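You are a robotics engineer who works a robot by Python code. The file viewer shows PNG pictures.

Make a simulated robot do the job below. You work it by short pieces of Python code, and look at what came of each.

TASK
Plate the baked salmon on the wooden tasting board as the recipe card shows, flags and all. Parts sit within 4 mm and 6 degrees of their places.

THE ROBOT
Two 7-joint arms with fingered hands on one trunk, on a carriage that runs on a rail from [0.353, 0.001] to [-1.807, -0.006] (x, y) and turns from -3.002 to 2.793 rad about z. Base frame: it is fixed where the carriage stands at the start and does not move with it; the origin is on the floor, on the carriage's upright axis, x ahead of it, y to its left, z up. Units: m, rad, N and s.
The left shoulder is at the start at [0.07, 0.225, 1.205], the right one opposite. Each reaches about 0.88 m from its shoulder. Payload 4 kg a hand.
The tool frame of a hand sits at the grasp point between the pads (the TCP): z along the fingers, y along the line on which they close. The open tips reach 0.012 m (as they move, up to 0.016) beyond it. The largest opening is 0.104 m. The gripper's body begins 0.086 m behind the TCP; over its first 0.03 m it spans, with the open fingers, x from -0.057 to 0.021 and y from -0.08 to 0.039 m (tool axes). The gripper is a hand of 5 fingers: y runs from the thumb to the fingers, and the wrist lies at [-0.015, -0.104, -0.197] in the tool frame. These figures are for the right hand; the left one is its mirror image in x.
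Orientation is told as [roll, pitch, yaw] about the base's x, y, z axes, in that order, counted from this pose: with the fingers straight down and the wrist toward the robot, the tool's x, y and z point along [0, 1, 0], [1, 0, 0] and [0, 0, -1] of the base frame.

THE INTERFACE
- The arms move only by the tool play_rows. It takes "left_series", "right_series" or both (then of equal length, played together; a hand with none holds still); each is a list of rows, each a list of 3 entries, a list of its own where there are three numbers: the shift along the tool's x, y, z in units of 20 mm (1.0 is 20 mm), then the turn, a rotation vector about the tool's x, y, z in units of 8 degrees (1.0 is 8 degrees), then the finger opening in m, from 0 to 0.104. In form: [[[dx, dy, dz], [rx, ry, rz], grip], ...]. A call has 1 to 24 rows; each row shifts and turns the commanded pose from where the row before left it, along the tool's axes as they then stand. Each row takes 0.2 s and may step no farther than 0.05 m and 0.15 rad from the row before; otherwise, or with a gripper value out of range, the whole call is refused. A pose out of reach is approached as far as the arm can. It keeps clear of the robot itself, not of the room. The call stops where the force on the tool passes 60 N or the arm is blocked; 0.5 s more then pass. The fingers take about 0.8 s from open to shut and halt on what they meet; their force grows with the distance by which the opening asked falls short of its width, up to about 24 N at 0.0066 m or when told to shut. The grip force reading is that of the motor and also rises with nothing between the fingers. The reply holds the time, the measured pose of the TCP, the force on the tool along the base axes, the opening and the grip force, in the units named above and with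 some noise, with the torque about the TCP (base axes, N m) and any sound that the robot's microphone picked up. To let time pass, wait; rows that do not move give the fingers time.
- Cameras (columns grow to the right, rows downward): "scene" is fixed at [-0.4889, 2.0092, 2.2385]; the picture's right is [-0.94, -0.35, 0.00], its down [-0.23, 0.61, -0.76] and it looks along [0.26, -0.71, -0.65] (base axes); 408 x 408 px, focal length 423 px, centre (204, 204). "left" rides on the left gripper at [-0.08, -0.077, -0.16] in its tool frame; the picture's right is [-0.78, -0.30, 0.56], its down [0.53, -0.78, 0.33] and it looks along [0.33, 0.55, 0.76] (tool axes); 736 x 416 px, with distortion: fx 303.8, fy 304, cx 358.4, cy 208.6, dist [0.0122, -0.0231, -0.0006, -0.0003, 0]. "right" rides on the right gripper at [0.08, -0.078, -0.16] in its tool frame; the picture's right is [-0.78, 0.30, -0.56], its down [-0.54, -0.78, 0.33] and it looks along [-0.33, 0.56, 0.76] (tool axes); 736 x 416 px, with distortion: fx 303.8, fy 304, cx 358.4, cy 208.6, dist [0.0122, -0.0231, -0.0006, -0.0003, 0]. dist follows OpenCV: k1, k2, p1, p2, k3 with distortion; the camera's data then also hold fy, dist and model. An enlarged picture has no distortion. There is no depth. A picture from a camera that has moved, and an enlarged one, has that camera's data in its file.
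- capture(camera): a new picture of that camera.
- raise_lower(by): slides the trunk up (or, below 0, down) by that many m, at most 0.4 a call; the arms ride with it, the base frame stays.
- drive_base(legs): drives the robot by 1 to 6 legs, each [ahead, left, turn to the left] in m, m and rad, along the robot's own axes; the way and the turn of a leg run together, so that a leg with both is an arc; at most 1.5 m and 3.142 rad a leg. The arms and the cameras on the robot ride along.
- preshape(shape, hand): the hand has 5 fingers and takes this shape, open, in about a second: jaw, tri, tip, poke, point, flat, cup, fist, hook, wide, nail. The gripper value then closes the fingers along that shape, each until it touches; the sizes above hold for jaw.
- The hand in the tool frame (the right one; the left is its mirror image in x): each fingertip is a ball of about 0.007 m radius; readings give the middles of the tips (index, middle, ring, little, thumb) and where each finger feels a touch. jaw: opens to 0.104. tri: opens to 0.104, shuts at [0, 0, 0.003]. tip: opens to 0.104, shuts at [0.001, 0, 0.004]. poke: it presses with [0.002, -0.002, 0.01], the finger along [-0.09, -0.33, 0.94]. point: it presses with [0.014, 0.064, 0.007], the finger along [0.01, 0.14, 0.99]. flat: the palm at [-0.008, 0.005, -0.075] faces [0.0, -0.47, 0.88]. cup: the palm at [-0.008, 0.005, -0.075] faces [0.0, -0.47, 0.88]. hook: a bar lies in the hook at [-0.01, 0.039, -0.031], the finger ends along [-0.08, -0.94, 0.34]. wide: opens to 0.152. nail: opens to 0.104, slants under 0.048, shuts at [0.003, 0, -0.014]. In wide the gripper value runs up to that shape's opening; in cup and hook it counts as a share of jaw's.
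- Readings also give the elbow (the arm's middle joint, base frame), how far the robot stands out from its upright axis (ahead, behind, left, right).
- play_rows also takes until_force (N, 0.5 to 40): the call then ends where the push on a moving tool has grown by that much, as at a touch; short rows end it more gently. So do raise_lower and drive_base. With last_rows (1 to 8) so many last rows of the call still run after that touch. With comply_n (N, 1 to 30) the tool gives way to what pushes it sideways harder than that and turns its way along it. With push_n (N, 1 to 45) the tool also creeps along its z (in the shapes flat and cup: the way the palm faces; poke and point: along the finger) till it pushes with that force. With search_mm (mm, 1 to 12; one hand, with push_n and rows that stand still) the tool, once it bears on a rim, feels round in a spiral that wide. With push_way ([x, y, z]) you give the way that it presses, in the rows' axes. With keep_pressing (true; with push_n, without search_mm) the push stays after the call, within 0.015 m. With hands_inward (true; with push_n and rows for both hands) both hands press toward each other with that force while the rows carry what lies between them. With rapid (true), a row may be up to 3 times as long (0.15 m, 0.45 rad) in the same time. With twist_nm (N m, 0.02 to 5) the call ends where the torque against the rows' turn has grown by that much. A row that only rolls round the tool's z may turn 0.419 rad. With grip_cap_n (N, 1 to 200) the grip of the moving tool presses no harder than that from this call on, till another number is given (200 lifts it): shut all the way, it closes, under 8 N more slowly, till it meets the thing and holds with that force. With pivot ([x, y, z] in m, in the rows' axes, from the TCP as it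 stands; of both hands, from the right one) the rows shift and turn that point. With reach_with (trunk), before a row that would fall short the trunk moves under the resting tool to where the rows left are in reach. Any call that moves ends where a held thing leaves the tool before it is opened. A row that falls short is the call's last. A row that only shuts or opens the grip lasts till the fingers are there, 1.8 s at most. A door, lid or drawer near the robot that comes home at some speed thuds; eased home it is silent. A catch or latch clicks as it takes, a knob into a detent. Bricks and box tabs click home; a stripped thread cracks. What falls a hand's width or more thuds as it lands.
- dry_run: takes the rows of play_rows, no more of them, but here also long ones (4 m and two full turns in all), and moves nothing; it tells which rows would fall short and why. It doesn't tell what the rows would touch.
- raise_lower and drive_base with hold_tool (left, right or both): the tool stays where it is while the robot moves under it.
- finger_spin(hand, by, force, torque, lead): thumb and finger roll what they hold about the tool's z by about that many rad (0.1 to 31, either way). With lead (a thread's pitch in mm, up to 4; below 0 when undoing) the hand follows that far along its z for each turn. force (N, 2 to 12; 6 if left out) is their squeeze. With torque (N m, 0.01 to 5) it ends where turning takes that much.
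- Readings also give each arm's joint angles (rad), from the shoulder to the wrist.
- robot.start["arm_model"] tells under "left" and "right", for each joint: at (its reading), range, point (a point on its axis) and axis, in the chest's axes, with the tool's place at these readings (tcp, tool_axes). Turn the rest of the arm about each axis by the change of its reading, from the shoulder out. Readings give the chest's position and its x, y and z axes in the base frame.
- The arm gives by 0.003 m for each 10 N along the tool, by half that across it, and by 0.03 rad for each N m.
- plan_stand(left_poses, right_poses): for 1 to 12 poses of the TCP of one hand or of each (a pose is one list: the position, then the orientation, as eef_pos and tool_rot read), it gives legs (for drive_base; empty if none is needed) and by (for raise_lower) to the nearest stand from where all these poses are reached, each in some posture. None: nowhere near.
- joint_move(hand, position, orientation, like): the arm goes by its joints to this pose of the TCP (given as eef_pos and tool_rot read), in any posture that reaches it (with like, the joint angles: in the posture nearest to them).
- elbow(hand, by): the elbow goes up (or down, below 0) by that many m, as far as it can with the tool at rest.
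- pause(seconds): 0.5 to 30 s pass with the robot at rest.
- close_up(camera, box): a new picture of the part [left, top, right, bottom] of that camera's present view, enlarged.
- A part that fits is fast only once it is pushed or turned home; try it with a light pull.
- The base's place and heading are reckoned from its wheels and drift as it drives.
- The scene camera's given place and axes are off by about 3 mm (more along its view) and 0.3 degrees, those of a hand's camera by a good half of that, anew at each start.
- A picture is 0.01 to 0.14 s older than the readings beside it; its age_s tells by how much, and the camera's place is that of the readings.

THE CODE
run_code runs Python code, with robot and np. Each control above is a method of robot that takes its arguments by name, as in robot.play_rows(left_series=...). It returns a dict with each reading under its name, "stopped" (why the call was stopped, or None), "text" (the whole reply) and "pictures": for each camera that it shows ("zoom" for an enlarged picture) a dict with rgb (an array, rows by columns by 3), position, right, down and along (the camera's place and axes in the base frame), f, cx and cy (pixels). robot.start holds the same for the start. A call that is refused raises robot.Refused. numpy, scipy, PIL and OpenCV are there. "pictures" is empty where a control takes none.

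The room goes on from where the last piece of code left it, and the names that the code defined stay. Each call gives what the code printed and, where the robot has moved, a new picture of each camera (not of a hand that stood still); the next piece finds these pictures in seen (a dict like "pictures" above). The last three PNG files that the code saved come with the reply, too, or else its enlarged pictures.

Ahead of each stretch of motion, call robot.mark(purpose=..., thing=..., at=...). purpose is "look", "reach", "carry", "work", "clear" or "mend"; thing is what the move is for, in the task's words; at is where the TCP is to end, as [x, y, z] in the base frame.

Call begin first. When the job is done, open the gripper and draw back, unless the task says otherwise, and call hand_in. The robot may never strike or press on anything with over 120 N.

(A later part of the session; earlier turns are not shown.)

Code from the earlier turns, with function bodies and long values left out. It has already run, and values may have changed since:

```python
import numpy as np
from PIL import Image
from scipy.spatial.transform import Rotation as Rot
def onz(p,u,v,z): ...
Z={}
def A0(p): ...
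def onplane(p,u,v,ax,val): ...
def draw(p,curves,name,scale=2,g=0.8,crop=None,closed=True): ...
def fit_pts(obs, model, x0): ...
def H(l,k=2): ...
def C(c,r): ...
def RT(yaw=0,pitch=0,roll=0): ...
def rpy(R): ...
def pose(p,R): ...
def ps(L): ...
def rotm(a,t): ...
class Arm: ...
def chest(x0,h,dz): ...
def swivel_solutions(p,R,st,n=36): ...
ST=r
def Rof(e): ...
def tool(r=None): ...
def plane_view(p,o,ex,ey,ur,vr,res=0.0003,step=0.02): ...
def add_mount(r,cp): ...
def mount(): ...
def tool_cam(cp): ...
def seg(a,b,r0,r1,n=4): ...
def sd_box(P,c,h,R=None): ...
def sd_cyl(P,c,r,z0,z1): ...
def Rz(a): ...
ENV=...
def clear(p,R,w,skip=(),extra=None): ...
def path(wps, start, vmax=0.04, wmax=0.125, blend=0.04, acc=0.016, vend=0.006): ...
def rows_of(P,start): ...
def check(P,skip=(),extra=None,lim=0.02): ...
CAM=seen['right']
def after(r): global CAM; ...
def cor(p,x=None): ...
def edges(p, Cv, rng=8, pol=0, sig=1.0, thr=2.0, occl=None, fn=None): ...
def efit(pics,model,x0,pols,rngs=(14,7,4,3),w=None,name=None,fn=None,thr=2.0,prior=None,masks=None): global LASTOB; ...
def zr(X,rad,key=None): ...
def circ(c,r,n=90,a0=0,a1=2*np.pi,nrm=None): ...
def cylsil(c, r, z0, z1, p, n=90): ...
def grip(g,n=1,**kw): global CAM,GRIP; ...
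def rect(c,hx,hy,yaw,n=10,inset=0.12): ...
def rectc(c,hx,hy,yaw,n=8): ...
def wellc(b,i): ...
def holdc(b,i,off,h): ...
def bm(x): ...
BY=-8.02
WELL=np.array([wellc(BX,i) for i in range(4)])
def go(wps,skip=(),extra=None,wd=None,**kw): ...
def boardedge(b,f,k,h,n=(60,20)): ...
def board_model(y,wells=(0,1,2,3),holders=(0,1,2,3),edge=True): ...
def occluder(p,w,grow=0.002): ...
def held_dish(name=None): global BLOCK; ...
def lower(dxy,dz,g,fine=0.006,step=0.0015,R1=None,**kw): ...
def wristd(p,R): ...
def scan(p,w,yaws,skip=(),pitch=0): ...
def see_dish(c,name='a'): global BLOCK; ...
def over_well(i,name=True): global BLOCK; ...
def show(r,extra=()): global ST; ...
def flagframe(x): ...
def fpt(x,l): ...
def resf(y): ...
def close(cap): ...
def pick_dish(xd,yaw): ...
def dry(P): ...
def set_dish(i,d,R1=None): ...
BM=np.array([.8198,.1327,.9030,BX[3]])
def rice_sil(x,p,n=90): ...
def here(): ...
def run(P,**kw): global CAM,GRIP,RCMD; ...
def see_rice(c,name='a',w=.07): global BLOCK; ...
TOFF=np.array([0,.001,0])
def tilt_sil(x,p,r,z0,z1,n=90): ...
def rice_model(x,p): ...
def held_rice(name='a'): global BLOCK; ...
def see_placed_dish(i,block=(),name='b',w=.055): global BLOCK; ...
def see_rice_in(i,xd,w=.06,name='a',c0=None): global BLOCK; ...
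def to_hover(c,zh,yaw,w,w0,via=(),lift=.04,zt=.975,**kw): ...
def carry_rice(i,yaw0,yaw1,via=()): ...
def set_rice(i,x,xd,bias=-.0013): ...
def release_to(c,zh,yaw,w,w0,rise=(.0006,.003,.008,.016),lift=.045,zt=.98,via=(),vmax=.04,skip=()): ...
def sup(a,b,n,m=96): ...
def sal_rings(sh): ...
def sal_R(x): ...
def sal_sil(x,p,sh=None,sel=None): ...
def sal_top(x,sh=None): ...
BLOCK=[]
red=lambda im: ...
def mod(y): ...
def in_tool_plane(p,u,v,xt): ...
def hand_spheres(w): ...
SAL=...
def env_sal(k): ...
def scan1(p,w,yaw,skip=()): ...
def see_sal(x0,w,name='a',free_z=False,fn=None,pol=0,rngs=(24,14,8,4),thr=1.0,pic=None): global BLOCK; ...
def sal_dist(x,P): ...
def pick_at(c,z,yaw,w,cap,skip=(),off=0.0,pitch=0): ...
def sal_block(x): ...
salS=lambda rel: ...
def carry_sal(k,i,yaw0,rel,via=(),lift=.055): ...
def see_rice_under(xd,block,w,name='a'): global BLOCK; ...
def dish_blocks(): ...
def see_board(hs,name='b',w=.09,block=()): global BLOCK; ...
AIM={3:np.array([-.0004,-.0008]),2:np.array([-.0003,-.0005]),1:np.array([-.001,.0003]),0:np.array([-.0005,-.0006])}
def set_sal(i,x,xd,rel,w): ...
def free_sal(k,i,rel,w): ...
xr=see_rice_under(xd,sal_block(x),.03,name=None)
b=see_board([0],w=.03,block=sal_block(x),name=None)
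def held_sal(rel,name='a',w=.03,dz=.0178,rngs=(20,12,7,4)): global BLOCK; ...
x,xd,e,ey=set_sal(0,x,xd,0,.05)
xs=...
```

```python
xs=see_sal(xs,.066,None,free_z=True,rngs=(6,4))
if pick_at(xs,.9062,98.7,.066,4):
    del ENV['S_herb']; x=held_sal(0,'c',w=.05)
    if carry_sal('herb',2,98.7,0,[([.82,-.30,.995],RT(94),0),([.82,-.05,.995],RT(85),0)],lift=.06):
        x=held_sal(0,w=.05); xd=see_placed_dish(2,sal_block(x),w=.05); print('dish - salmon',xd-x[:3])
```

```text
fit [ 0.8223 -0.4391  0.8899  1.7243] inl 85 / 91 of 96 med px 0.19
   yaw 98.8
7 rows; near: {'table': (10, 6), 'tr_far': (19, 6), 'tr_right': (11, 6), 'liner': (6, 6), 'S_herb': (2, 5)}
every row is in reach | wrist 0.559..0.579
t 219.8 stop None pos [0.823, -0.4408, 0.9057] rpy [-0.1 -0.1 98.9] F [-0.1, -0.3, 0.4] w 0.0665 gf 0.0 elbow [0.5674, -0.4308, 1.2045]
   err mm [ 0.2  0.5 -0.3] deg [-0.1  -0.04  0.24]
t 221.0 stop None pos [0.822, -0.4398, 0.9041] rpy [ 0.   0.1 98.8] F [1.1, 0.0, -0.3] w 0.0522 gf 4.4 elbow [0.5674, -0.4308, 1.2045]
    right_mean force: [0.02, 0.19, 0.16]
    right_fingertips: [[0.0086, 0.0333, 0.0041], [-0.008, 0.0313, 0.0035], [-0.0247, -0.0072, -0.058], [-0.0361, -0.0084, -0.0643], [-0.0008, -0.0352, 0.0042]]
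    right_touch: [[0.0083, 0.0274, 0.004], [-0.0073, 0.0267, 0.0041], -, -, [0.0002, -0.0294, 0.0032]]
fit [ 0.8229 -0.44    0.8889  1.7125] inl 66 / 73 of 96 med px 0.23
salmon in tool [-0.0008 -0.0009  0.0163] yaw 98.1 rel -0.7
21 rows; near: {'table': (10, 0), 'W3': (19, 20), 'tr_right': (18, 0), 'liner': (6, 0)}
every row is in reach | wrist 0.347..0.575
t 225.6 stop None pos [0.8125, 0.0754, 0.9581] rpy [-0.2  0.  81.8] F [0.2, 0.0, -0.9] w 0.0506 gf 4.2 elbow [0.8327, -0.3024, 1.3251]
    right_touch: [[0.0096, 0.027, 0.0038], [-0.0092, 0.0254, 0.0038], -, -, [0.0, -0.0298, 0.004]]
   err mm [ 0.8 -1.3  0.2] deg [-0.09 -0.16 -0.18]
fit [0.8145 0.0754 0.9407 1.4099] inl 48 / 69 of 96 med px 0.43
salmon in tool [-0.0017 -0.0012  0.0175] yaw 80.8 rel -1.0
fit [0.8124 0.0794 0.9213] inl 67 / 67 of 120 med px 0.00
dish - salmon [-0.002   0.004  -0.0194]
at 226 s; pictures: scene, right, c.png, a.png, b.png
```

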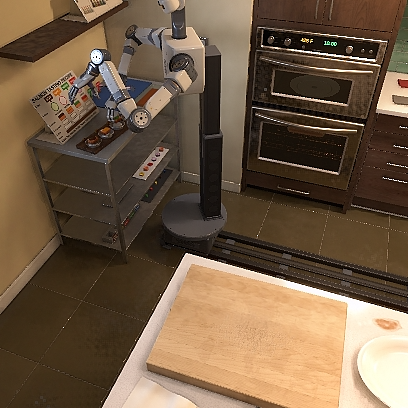

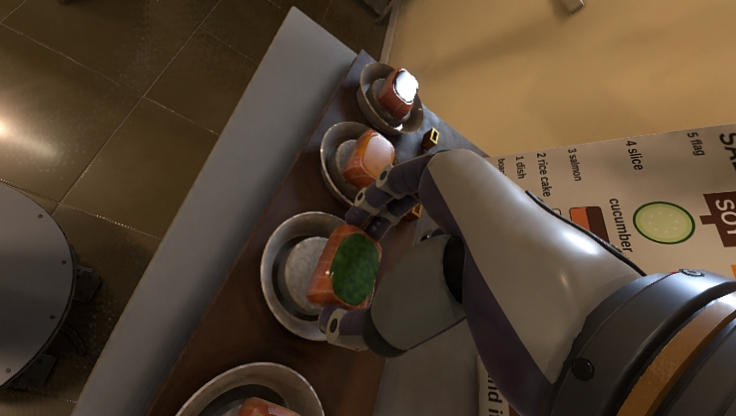

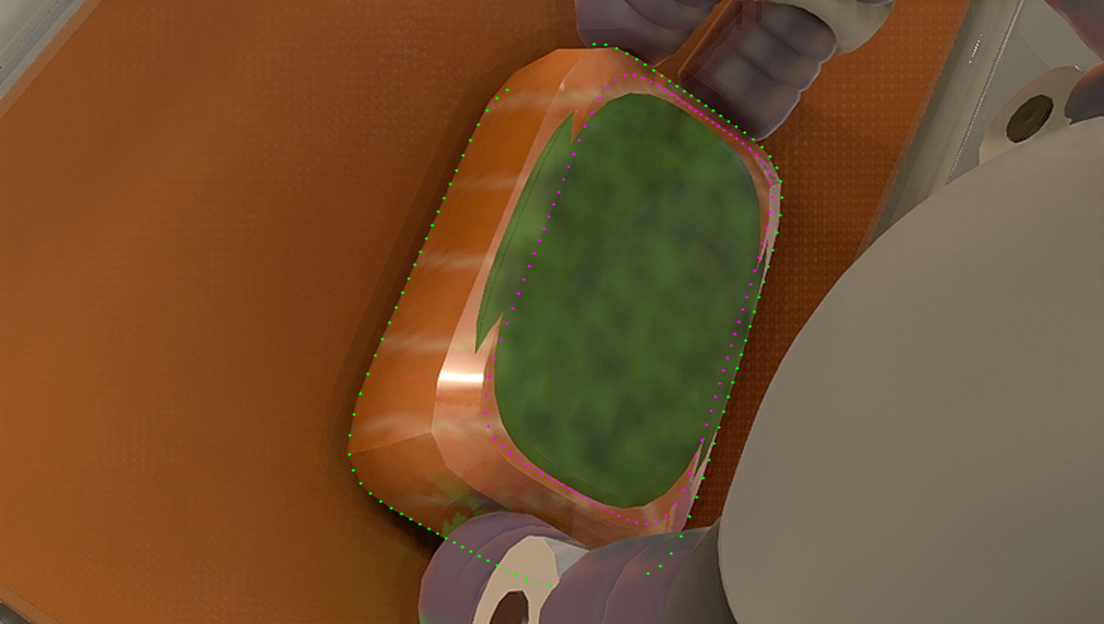

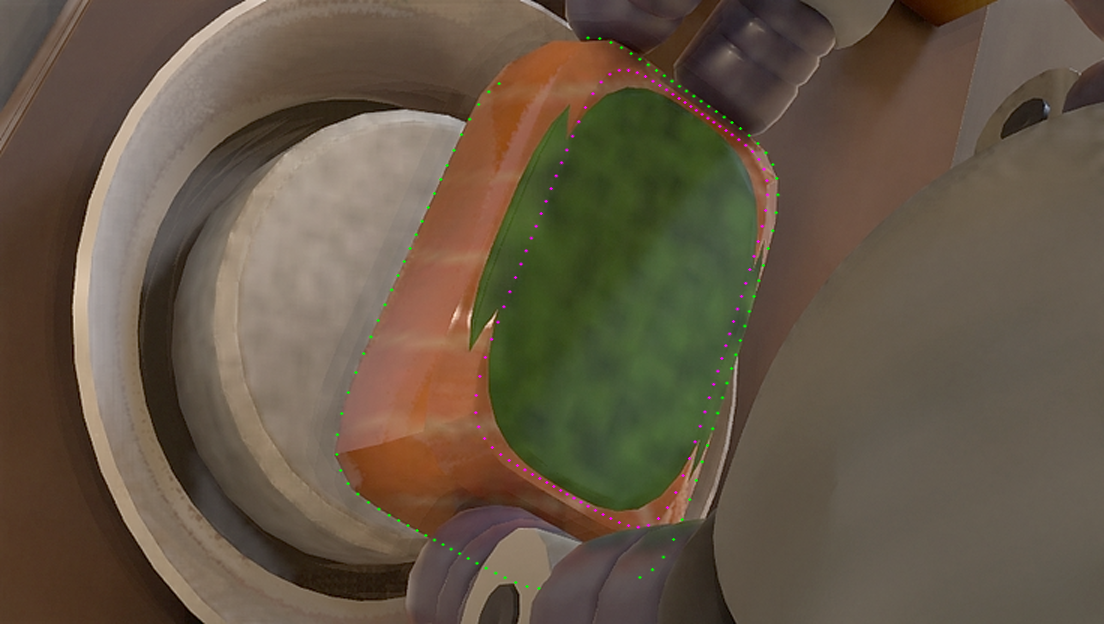

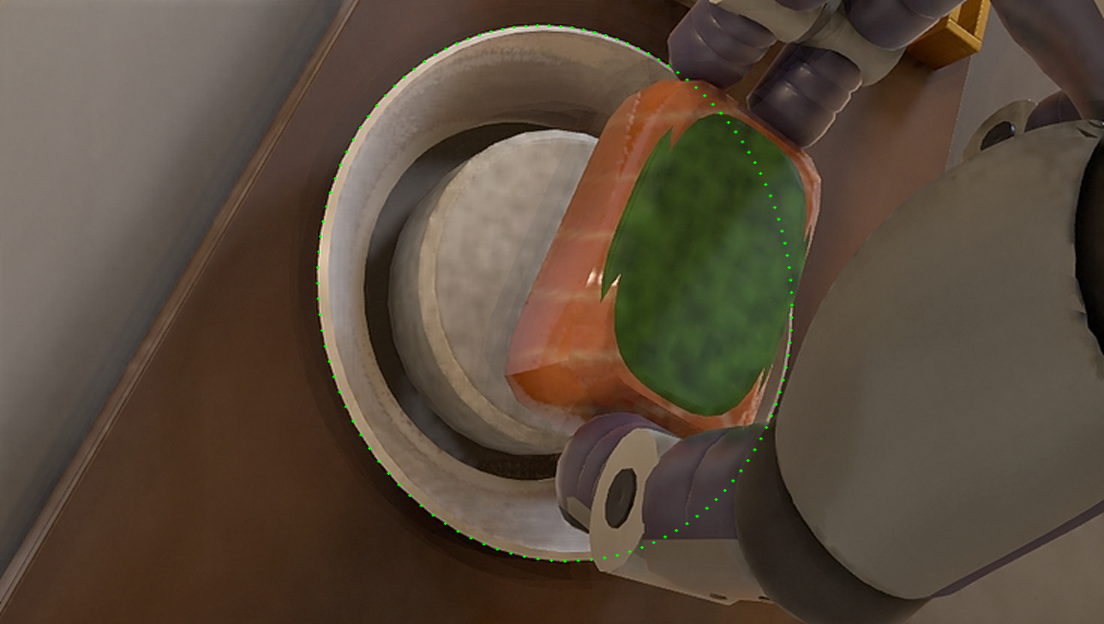

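```python
tp,R,_=here(); x[:3]=tp+R@[-.001,-.0011,.0166]
x,xd,e,ey=set_sal(2,x,xd,0,.05)
if np.linalg.norm(e)<.0018 and abs(ey)<2.5 and x[2]-xd[2]<.0015: free_sal('herb',2,0,.064)
BLOCK=[]; ims=[]; SL={}
for k,keys,c,zb in [('cucumber',('cuc_rc','cuc_h'),(.921,-.259),.8895),('radish',('rad_rc','rad_rd'),(1.007,-.422),.8895),('lemon',('lem_s','lem_s2'),(.736,-.153),.8835),('onion',('onion_d3',),(1.221,-.408),.8835)]:
    for key in keys:
        p=Z[key]; m=lambda y:[cylsil(y,y[2],zb+.0003,zb+y[3],p)]
        y=efit(p,m,[*c,.0165,.010],[0],rngs=(40,25,14,7,4),thr=1.5); ims.append(draw(p,m(y)+[circ([y[0],y[1],zb+y[3]],y[2])],None,1,.7)); SL[k]=(y[0],y[1],zb,y[2],y[3])
ims.append(ims[0]*0); Image.fromarray(np.concatenate([np.concatenate(ims[i:i+2],1) for i in(0,2,4,6)],0)).save('b.png')
```

```text
t 227.6 stop stopped in row 7 (right hand): the force on the tool changed by as much as  pos [0.8097, 0.0818, 0.9383] rpy [-0.2 -0.1 83. ] F [-0.1, -0.1, 0.5] w 0.051 gf 3.9 elbow [0.8371, -0.2934, 1.3125]
    right_touch: [[0.0085, 0.0255, 0.0038], [-0.0086, 0.0265, 0.0046], -, -, [0.0, -0.0301, 0.0028]]
   err mm [-0.   1.2  3.8] deg [ 0.   -0.18 -0.08]
fit [0.8131 0.0794 0.922  1.4373] inl 62 / 70 of 96 med px 0.21
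salmon in tool [-0.002  -0.0016  0.0167] yaw 82.3 rel -0.7
fit [0.813  0.0798 0.922 ] inl 64 / 64 of 120 med px 0.22
off aim mm [0.4 0.1] yaw err 0.4 bottom - rim -1.2593788997428135e-05
t 228.9 stop None pos [0.8099, 0.0818, 0.9379] rpy [-0.2 -0.1 83. ] F [-0.7, -0.4, -0.6] w 0.0644 gf 0.0 elbow [0.8371, -0.2934, 1.3125]
    right_mean force: [-0.01, 0.18, 0.24]
    right_fingertips: [[0.0098, 0.0391, 0.0035], [-0.0089, 0.0388, 0.0043], [-0.0248, -0.0061, -0.0567], [-0.0361, -0.0078, -0.062], [0.0, -0.0403, 0.003]]
fit [0.8131 0.0794 0.9222 1.4379] inl 71 / 79 of 96 med px 0.26
salmon in tool [-0.0018 -0.0016  0.0162] yaw 82.4 rel -0.7
fit [0.8131 0.0798 0.922 ] inl 59 / 59 of 120 med px 0.05
released: salmon - dish mm [ 0.1 -0.4] yaw err 0.4
fit [ 0.9269 -0.2615  0.016   0.0007] inl 90 / 90 of 90 med px 0.24
fit [ 0.9255 -0.2638  0.0161  0.0002] inl 90 / 90 of 90 med px 0.22
fit [ 1.0121 -0.4222  0.0152  0.0113] inl 70 / 80 of 90 med px 0.22
fit [ 1.0105 -0.4246  0.015   0.0144] inl 69 / 87 of 90 med px 0.26
fit [ 0.7366 -0.15    0.0158  0.0031] inl 62 / 88 of 90 med px 0.42
fit [ 0.7403 -0.1576  0.017  -0.0043] inl 55 / 87 of 90 med px 0.78
fit [ 1.2208 -0.4079  0.0151  0.0114] inl 59 / 79 of 90 med px 0.31
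at 229 s; pictures: scene, right, a.png, c.png, b.png
```

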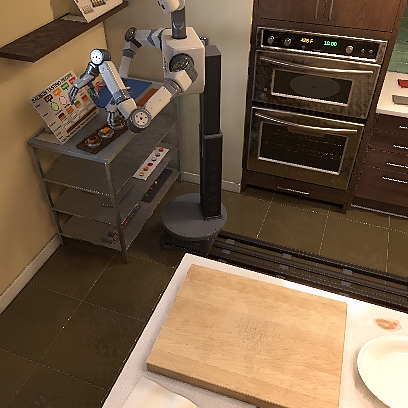

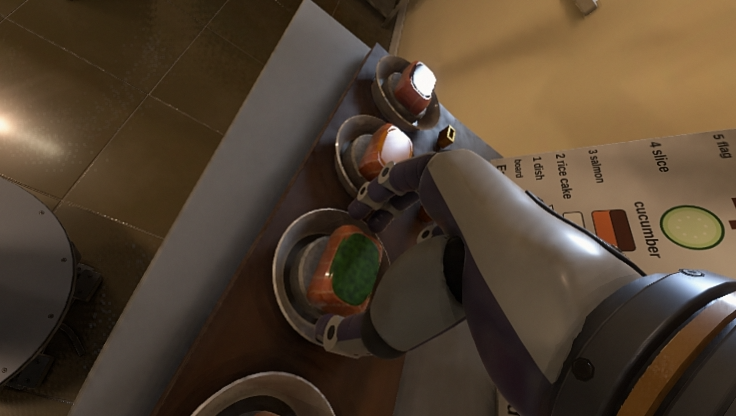

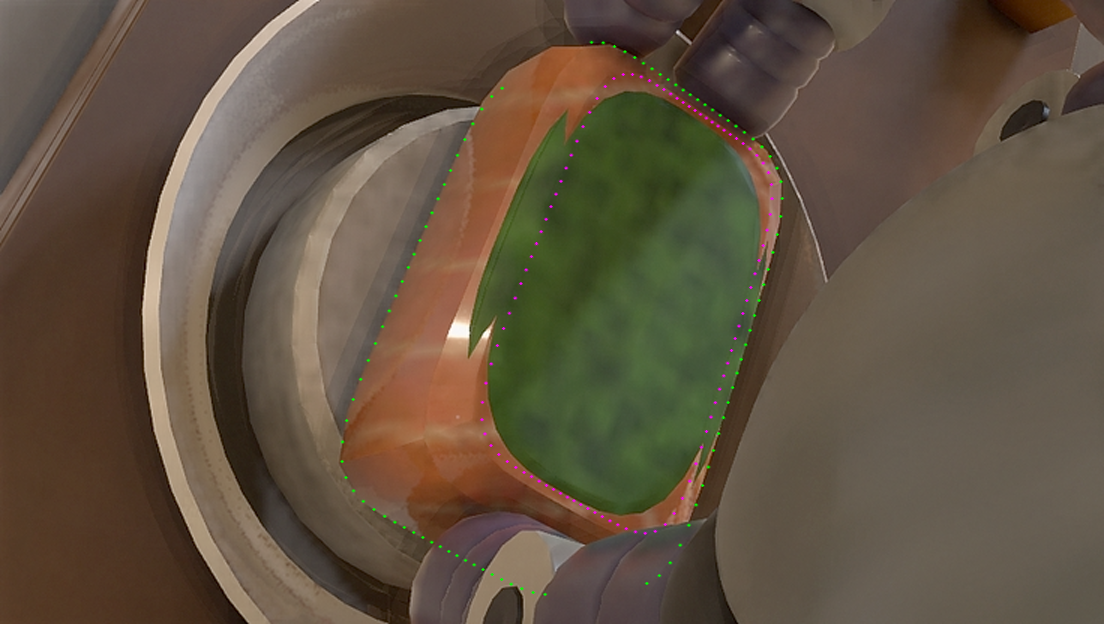

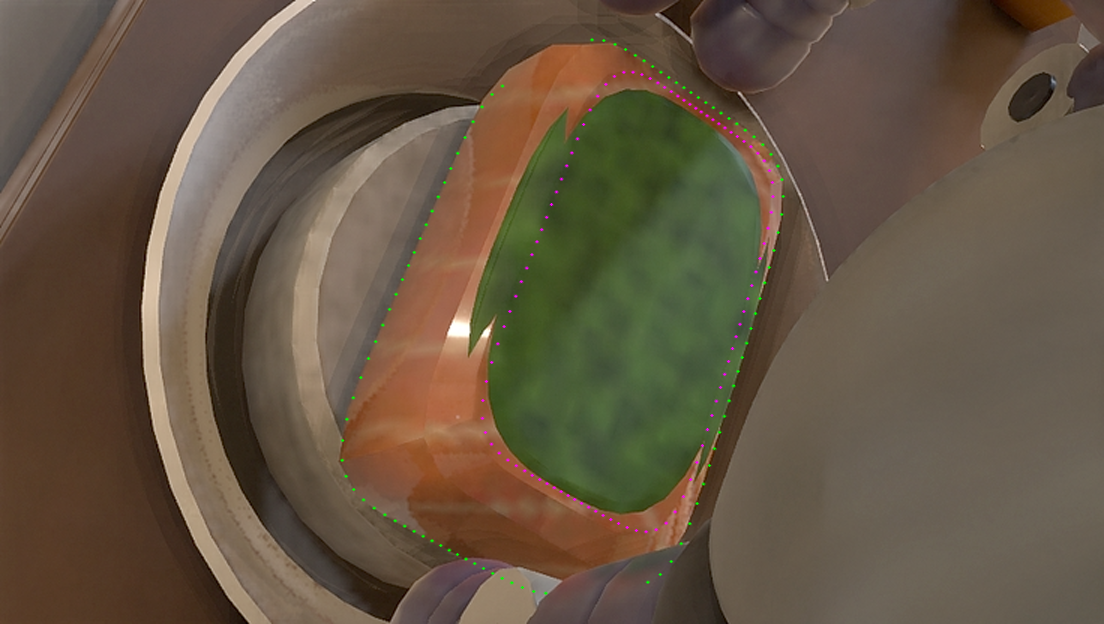

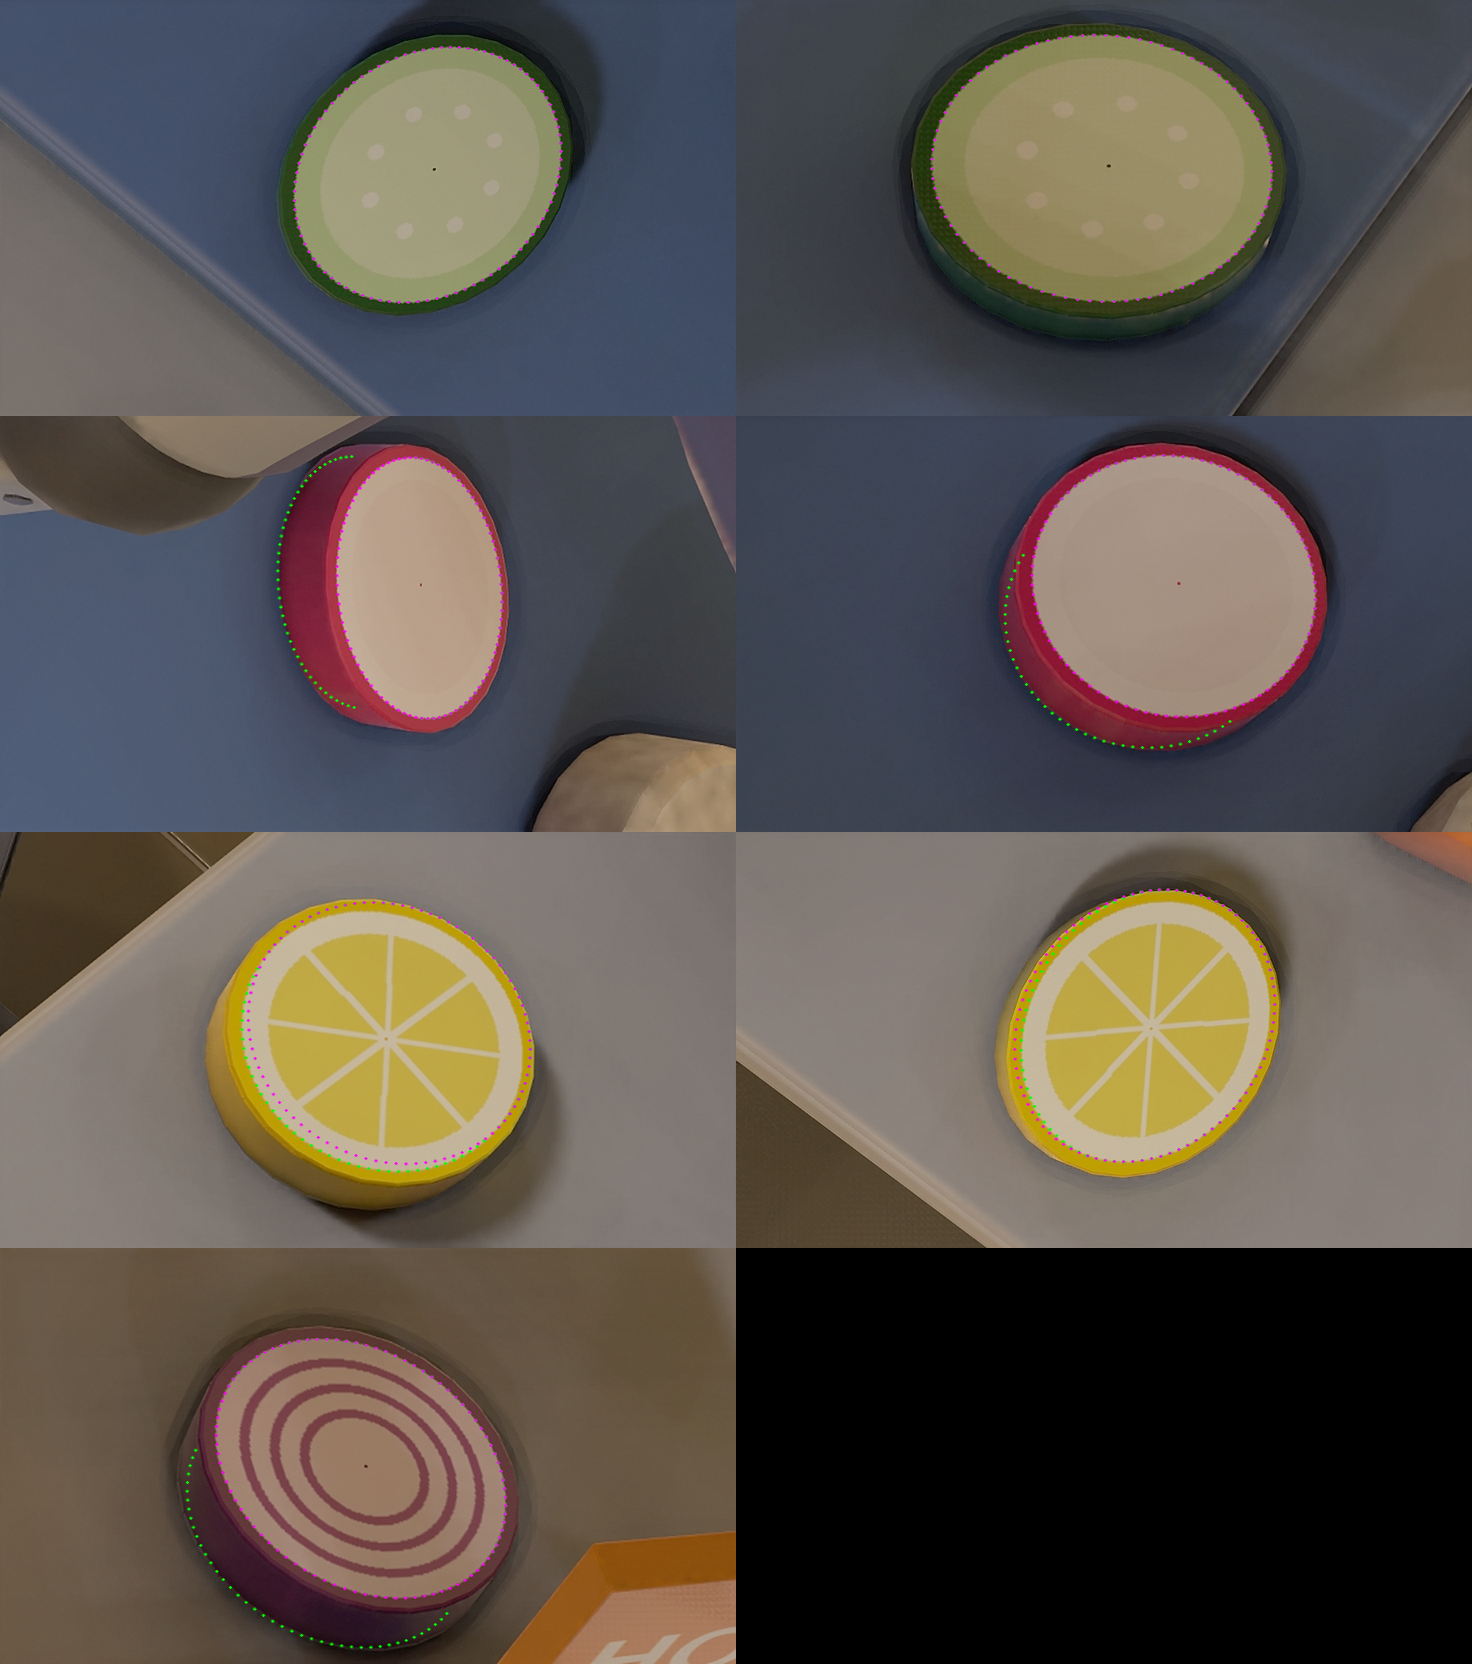

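```python
blue=lambda im:im[...,2]
p=Z['rad_rc']; zb=.8897
x,e=fit_pts([(p,0,[(340,545-416),(400,458-416),(470,500-416),(502,600-416),(470,697-416),(420,718-416),(350,650-416)]),(p,1,[(327,580-416),(400,445-416),(509,605-416),(435,732-416)]),(p,2,[(278,570-416),(290,490-416),(295,650-416),(330,708-416)])],lambda x:[C([x[0],x[1],zb+x[2]],x[3]),C([x[0],x[1],zb+x[2]-.0003],x[4]),C([x[0],x[1],zb+.0003],x[4])],np.array([1.011,-.423,.01,.015,.017])); print(x,e)
p=Z['lem_s']; zb=.8835
x,e=fit_pts([(p,0,[(243,1020-832),(360,911-832),(522,1050-832),(400,1171-832)]),(p,1,[(226,1010-832),(360,899-832),(534,1060-832),(400,1185-832)]),(p,2,[(206,1045-832),(240,1140-832),(300,1192-832),(370,1209-832)])],lambda x:[C([x[0],x[1],zb+x[2]],x[3]),C([x[0],x[1],zb+x[2]-.0003],x[4]),C([x[0],x[1],zb+.0003],x[4])],np.array([.736,-.153,.01,.015,.017])); print(x,e)
for k,keys,c in [('cucumber',('cuc_rc','cuc_h'),(.924,-.261,.8997)),('radish',('rad_rc','rad_rd'),(1.011,-.423,.8997)),('lemon',('lem_s','lem_s2'),(.736,-.153,.8935)),('onion',('onion_d3',),(1.221,-.408,.8935))]:
    for key in keys:
        y=efit(Z[key],lambda y:[circ(y,.0151)],c,[1],rngs=(30,14,7,4),thr=1.5,fn=blue)
    SL[k]=y
```

```text
[ 1.0128 -0.4234  0.0098  0.0153  0.017 ] 1.8459058994037996
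[ 0.7369 -0.1543  0.009   0.0152  0.0168] 0.9168378903463184
fit [ 0.9257 -0.2604  0.9023] inl 90 / 90 of 90 med px 0.24
fit [ 0.9233 -0.2592  0.9031] inl 90 / 90 of 90 med px 0.24
fit [ 1.0112 -0.4207  0.9026] inl 90 / 90 of 90 med px 0.24
fit [ 1.0112 -0.4247  0.9022] inl 90 / 90 of 90 med px 0.24
fit [ 0.7371 -0.1555  0.8947] inl 90 / 90 of 90 med px 0.03
fit [ 0.7377 -0.1548  0.8952] inl 90 / 90 of 90 med px 0.03
fit [ 1.2209 -0.408   0.8946] inl 90 / 90 of 90 med px 0.25
at 229 s; pictures: none, as the robot has not moved
```

```python
ENV['back']=('box',(1.772,0,1),(.5,2,1))
for n,(x_,y_) in dict(herb=(1.178,-.205),chilli=(1.174,-.308),honey=(1.172,-.407),soy=(1.168,-.507)).items():
    ENV['flag_'+n]=('box',(x_,y_,.9525),(.003,.0235,.0135)); ENV['stem_'+n]=('box',(x_,y_,.92),(.003,.007,.03)); ENV['mh_'+n]=('box',(x_,y_,.898),(.006,.011,.008))
sh=np.array(ST['chest position'])+np.array(ST['chest axes']).T@[.07,-.225,0]; print(sh)
res_=[]; o=np.array([1.221,-.408,.896])
for yaw in range(-100,101,5):
    for ry in range(-30,31,5):
        for rx in(-8,0,8):
            R=RT(yaw)@Rot.from_euler('yx',[ry,rx],degrees=True).as_matrix()
            wr=o+R@[-.015,-.1044,-.1973]; reach=np.hypot(*(wr-sh)[:2])
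            if reach>.65: continue
            m={}
            for dz in(0,.02,.05,.09):
                for k,d in clear(o+[0,0,dz],R,.042,('table','oni')).items(): m[k]=min(m.get(k,9),d)
            k=min(m,key=m.get); res_.append((round(m[k]*1000,1),yaw,ry,rx,k,round(reach,3)))
res_.sort(reverse=True)
for a in res_[:10]: print(a)
```

```text
[ 0.5371 -0.1462  1.3862]
(np.float64(0.6), -55, 15, 8, 'mat', np.float64(0.632))
(np.float64(0.4), -55, 10, 8, 'mat', np.float64(0.641))
(np.float64(-0.0), -60, 10, 8, 'flag_honey', np.float64(0.642))
(np.float64(-0.5), -50, 15, 8, 'mat', np.float64(0.633))
(np.float64(-0.6), -50, 10, 8, 'mat', np.float64(0.641))
(np.float64(-0.7), -60, 15, 8, 'flag_honey', np.float64(0.631))
(np.float64(-1.1), -45, 15, 8, 'mat', np.float64(0.636))
(np.float64(-1.1), -60, 20, 8, 'flag_honey', np.float64(0.62))
(np.float64(-1.2), -30, 15, 8, 'mat', np.float64(0.648))
(np.float64(-1.2), -30, 10, 8, 'mat', np.float64(0.65))
at 229 s; pictures: none, as the robot has not moved
```

```python
print('mat edge',onz(Z['honey_d3'],900-736,255,.890),onz(Z['honey_d3'],1400-736,193,.890))
res_=[]
for yaw in range(-90,-19,5):
    for ry in range(-10,41,5):
        for rx in(0,4,8):
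            R=RT(yaw)@Rot.from_euler('yx',[ry,rx],degrees=True).as_matrix()
            wr=o+R@[-.015,-.1044,-.1973]; reach=np.hypot(*(wr-sh)[:2])
            if reach>.645: continue
            m={}
            for dz in(0,.01,.02,.035,.05,.07,.09):
                for k,d in clear(o+[0,0,dz],R,.042,('table','oni','mat')).items(): m[k]=min(m.get(k,9),d)
            ks=sorted(m,key=m.get)[:3]; res_.append((float(round(m[ks[0]]*1000,1)),yaw,ry,rx,[(k,int(m[k]*1000)) for k in ks],float(round(reach,3))))
res_.sort(reverse=True)
for a in res_[:10]: print(a)
```

```text
mat edge [ 1.1971 -0.3595  0.89  ] [ 1.1951 -0.521   0.89  ]
(6.8, -50, 5, 4, [('flag_honey', 6), ('back', 8), ('stem_honey', 13)], 0.638)
(6.4, -50, 10, 8, [('flag_honey', 6), ('stem_honey', 9), ('back', 9)], 0.641)
(5.8, -45, 0, 0, [('back', 5), ('flag_honey', 6), ('mh_honey', 14)], 0.632)
(5.5, -50, 0, 0, [('flag_honey', 5), ('back', 8), ('stem_honey', 16)], 0.635)
(5.4, -45, 5, 4, [('flag_honey', 5), ('back', 6), ('stem_honey', 10)], 0.637)
(4.9, -45, 10, 8, [('flag_honey', 4), ('stem_honey', 6), ('back', 6)], 0.642)
(4.4, -50, -5, 0, [('back', 4), ('flag_honey', 8), ('stem_honey', 16)], 0.644)
(4.3, -55, 10, 8, [('flag_honey', 4), ('stem_honey', 12), ('flag_soy', 12)], 0.641)
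(4.2, -45, 0, 4, [('back', 4), ('flag_honey', 8), ('mh_honey', 14)], 0.644)
(3.9, -50, 5, 0, [('flag_honey', 3), ('back', 10), ('stem_honey', 13)], 0.626)
at 229 s; pictures: none, as the robot has not moved
```

```python
def see_slice(c,w,name='a',rngs=(30,14,7,4)):
    global BLOCK
    BLOCK=[]; p=zr(np.array(c)-[0,0,.003],.03)
    y=efit(p,lambda y:[circ(y,.0153)],c,[1],rngs=rngs,thr=1.5,fn=blue,w=w)
    if name: draw(p,[circ(y,.0153),cylsil(y,.017,y[2]-.0095,y[2],p)],name,1.5,.7)
    return y
for k,e in dict(cucumber='cuc',radish='rad',lemon='lem',onion='oni').items(): ENV[e]=('cyl',SL[k][:2],.017,.884,SL[k][2]-.001)
c=np.array([.9245,-.26,.901]); robot.mark(purpose='reach',thing='cucumber slice',at=[c[0],c[1],.903])
r=to_hover(c,.94,30,.046,.064,lift=.05,zt=.985)
if r: y=see_slice(c,.046)
```

```text
15 rows; near: {'W3': (14, 0), 'P2': (2, 0)}
every row is in reach | wrist 0.347..0.432
t 232.3 stop None pos [0.9234, -0.2598, 0.9383] rpy [-0.1 -0.1 30.1] F [-0.2, 0.0, 0.7] w 0.0467 gf 0.0 elbow [0.6699, -0.4598, 1.3744]
   err mm [-1.1  1.  -0.8] deg [-0.02 -0.16  0.09]
fit [ 0.925  -0.2593  0.9001] inl 90 / 90 of 90 med px 0.01
at 232 s; pictures: scene, right, a.png
```

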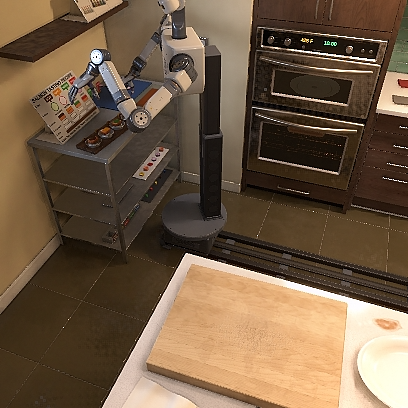

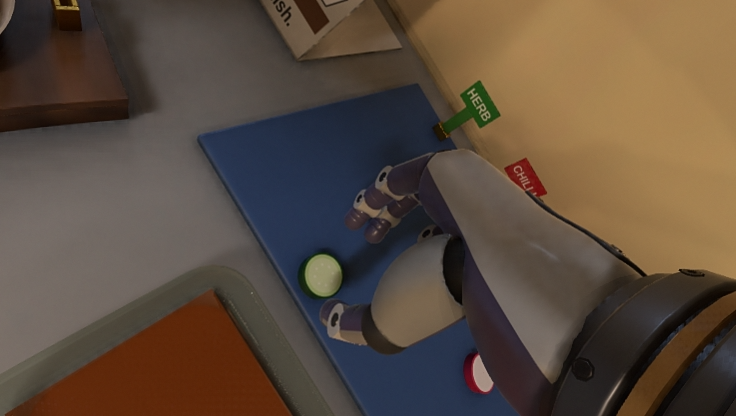

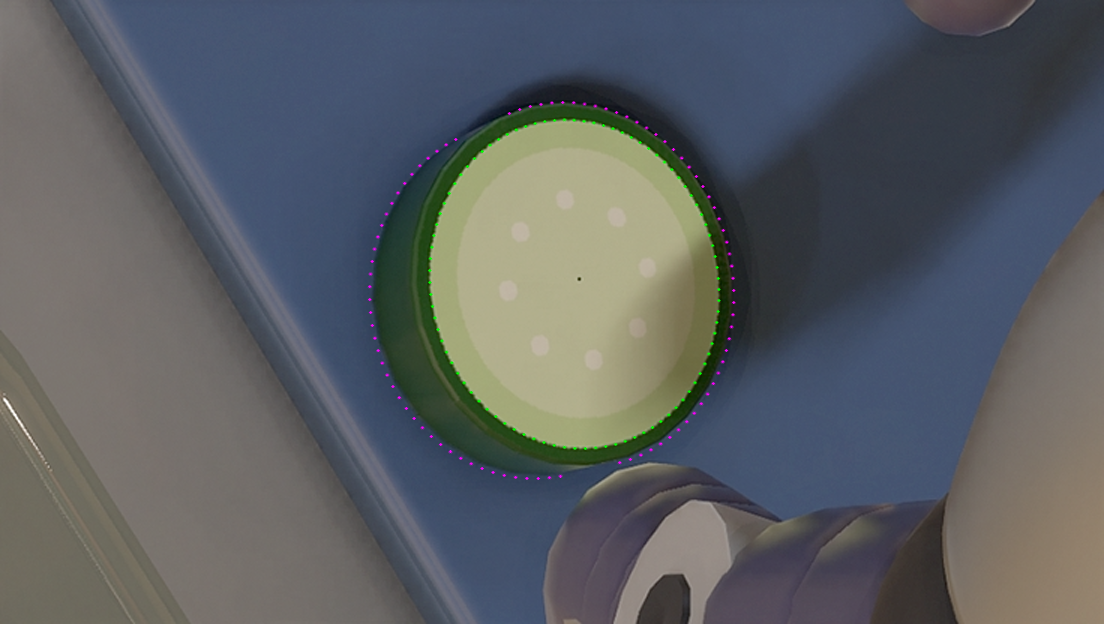

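```python
def pick_slice(y,yaw,w=.046,off=0.0,R1=None,dz=.0022):
    R=RT(yaw) if R1 is None else R1; q=y+[0,0,dz]-R@TOFF+off*R[:,1]; p0=here()[0]
    r=lower((q-p0)[:2],q[2]-p0[2],w,R1=R,fine=.004,step=.0014,until_force=2.5)
    print('   tool over top',here()[0][2]-y[2])
    if r['stopped'] and here()[0][2]-y[2]>.005: return False
    r=close(3); return r['right_grip_force']>2 and 'right_touch' in r['text']
def held_slice(name='a',w=.03):
    global BLOCK
    BLOCK=[]; tp,R=tool_cam(CAM); c=tp+R@[0,-.001,.002]; p=zr(c,.03)
    y=efit(p,lambda y:[circ(y,.0153)],c,[1],rngs=(30,14,7),thr=1.5,fn=blue,w=w)
    y=efit(p,lambda y:[circ(y[:3],.0153,nrm=[y[3],y[4],1])],[*y,0,0],[1],rngs=(5,3),thr=1.5,fn=blue,w=w)
    if name: draw(p,[circ(y[:3],.0153,nrm=[y[3],y[4],1])],name,1.5,.7)
    print('slice in tool',R.T@(y[:3]-tp),'tilt',np.degrees(y[3:]).round(1)); return y
slS=np.array([[.012*np.cos(t),.012*np.sin(t),.007,.005] for t in np.arange(0,6.28,.8)])
def carry_slice(k,i,yaw0,yaw1,via=(),lift=.05,R0_=None):
    robot.mark(purpose='carry',thing=k+' slice',at=[*WELL[i][:2],0.955])
    p0=here()[0]; q=wellc(BM,i)
    P=go([(p0+[0,0,lift],RT(yaw0),0)]+list(via)+[([q[0],q[1],.995],RT(yaw1),0),([q[0],q[1],.973],RT(yaw1),0)],extra=slS,wd=.03,vmax=.035,acc=.012,wmax=.14)
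    if dry(P): r=run(P); return True
def sl_block(y): return [(y[:2],.0175,.0175,y[2]-.0095,y[2])]
def stack_block(i): return sal_block(np.r_[wellc(BM,i)[:2],.921,np.radians(BY+90)])
if pick_slice(y,30):
    del ENV['cuc']; held_slice('c')
    if carry_slice('cucumber',0,30,20,[([.90,-.12,1.0],RT(28),0),([.86,.12,1.0],RT(22),0)],lift=.06):
        y=held_slice(); xd=see_placed_dish(0,sl_block(y)+stack_block(0),w=.03); print('dish - slice',xd-y[:3])
```

```text
t 234.7 stop None pos [0.9249, -0.2618, 0.9029] rpy [-0.2 -0.1 30.1] F [0.7, -0.7, -1.6] w 0.0467 gf 0.0 elbow [0.7088, -0.4393, 1.3688]
   err mm [ 0.8 -1.4  1.5] deg [-0.07 -0.19  0.14]
   tool over top 0.003704830853338059
t 236.2 stop None pos [0.9246, -0.2619, 0.9033] rpy [-0.2 -0.1 30.1] F [-0.2, 0.2, 0.9] w 0.0256 gf 3.3 elbow [0.7099, -0.44, 1.3709]
    right_mean force: [0.04, -0.27, 0.49]
    right_fingertips: [[0.009, 0.0191, 0.0035], [-0.0087, 0.0188, 0.0041], [-0.0245, -0.0069, -0.0588], [-0.0363, -0.0081, -0.0651], [-0.0005, -0.0223, 0.003]]
    right_touch: [[0.0073, 0.0152, 0.0068], [-0.0066, 0.0147, 0.0075], -, -, [0.0002, -0.0181, 0.0053]]
fit [ 0.9243 -0.2613  0.9005] inl 71 / 71 of 90 med px 0.23
fit [ 0.9244 -0.2613  0.9003 -0.0019  0.0043] inl 70 / 70 of 90 med px 0.03
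slice in tool [ 0.0001 -0.0003  0.0039] tilt [-0.1  0.2]
22 rows; near: {'table': (14, 0), 'mat': (8, 0), 'P0': (18, 21)}
every row is in reach | wrist 0.328..0.496
t 237.3 stop stopped in row 3 (right hand): the held thing left the tool; the commanded  pos [0.9253, -0.2619, 0.9166] rpy [-0.1  0.1 30.1] F [-0.9, 0.2, -0.2] w 0.0116 gf 0.1 elbow [0.6987, -0.4444, 1.3763]
   err mm [  81.3 -558.   -55.2] deg [-0.16 -0.08 10.17]
fit [ 0.919  -0.2599  0.9206] inl 8 / 30 of 90 med px 2.86
fit [ 0.9229 -0.2608  0.9145 -0.0724  0.037 ] inl 12 / 20 of 90 med px 0.89
slice in tool [ 0.0015 -0.0005  0.0032] tilt [-4.1  2.1]
Traceback (most recent call last):
  File "code74", line 26, in <module>
    y=held_slice(); xd=see_placed_dish(0,sl_block(y)+stack_block(0),w=.03); print('dish - slice',xd-y[:3])
                       ~~~~~~~~~~~~~~~^^^^^^^^^^^^^^^^^^^^^^^^^^^^^^^^^^^^
  File "code42", line 26, in see_placed_dish
    return efit(p,lambda x:[circ(x[:3],.046,120)],c,[1],w=w,name=name,rngs=(16,10,6,4,3))
  File "code17", line 44, in efit
    s_=least_squares(res,x,x_scale=0.001,loss='cauchy',f_scale=max(0.7,rng/5)); x=s_.x
  File "code17", line 43, in res
    return np.concatenate(r)
           ~~~~~~~~~~~~~~^^^
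ValueError: need at least one array to concatenate
at 237 s; pictures: scene, right, c.png, a.png
```

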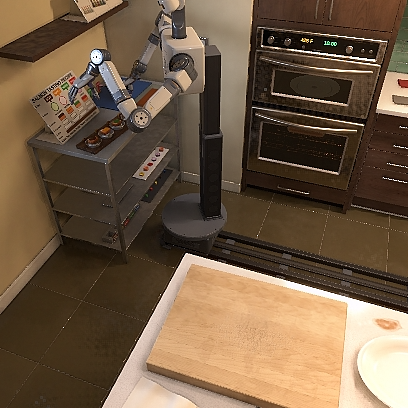

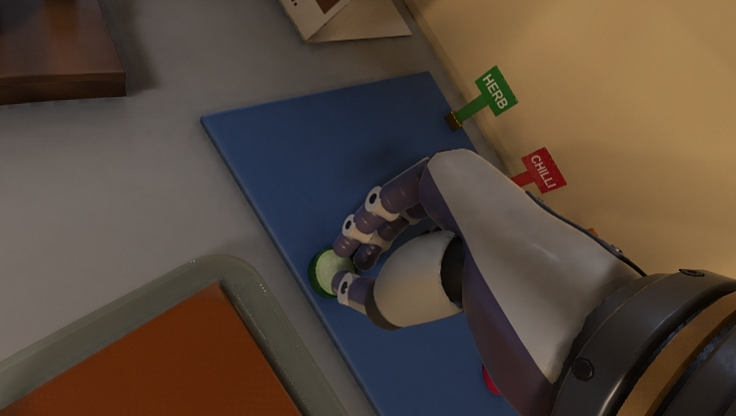

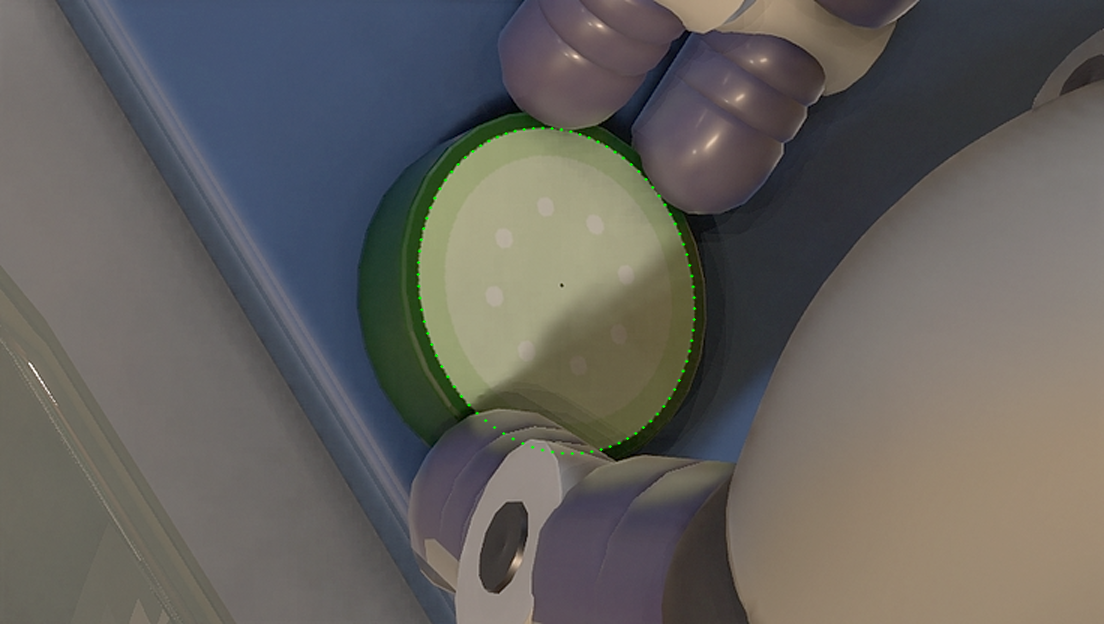

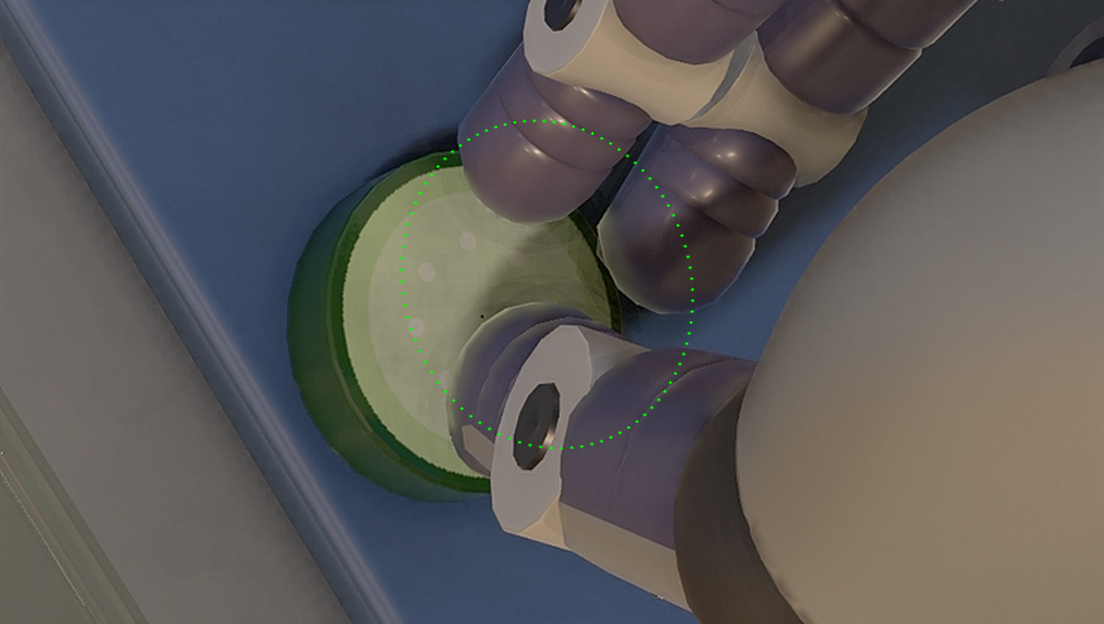

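```python
robot.mark(purpose='mend',thing='cucumber slice',at=[.924,-.261,.90])
RCMD=RT(30)
grip(.046); y=see_slice([.9244,-.2613,.90],.046); print(here()[0], np.degrees(rpy(tool_cam(CAM)[1])))
```

```text
t 238.4 stop None pos [0.9236, -0.2615, 0.9184] rpy [-0.2 -0.1 30.1] F [0.4, -0.3, 0.3] w 0.0444 gf 0.1 elbow [0.7017, -0.4463, 1.38]
    right_mean force: [-0.03, -0.05, 0.16]
    right_fingertips: [[0.0092, 0.0303, 0.0046], [-0.008, 0.0306, 0.0039], [-0.0252, -0.0065, -0.0556], [-0.0354, -0.0083, -0.0616], [0.0001, -0.0308, 0.0028]]
fit [ 0.9222 -0.2618  0.8994] inl 90 / 90 of 90 med px 0.23
[ 0.9227 -0.2609  0.9178] [-0.252  -0.0722 30.1447]
at 238 s; pictures: scene, right, a.png
```

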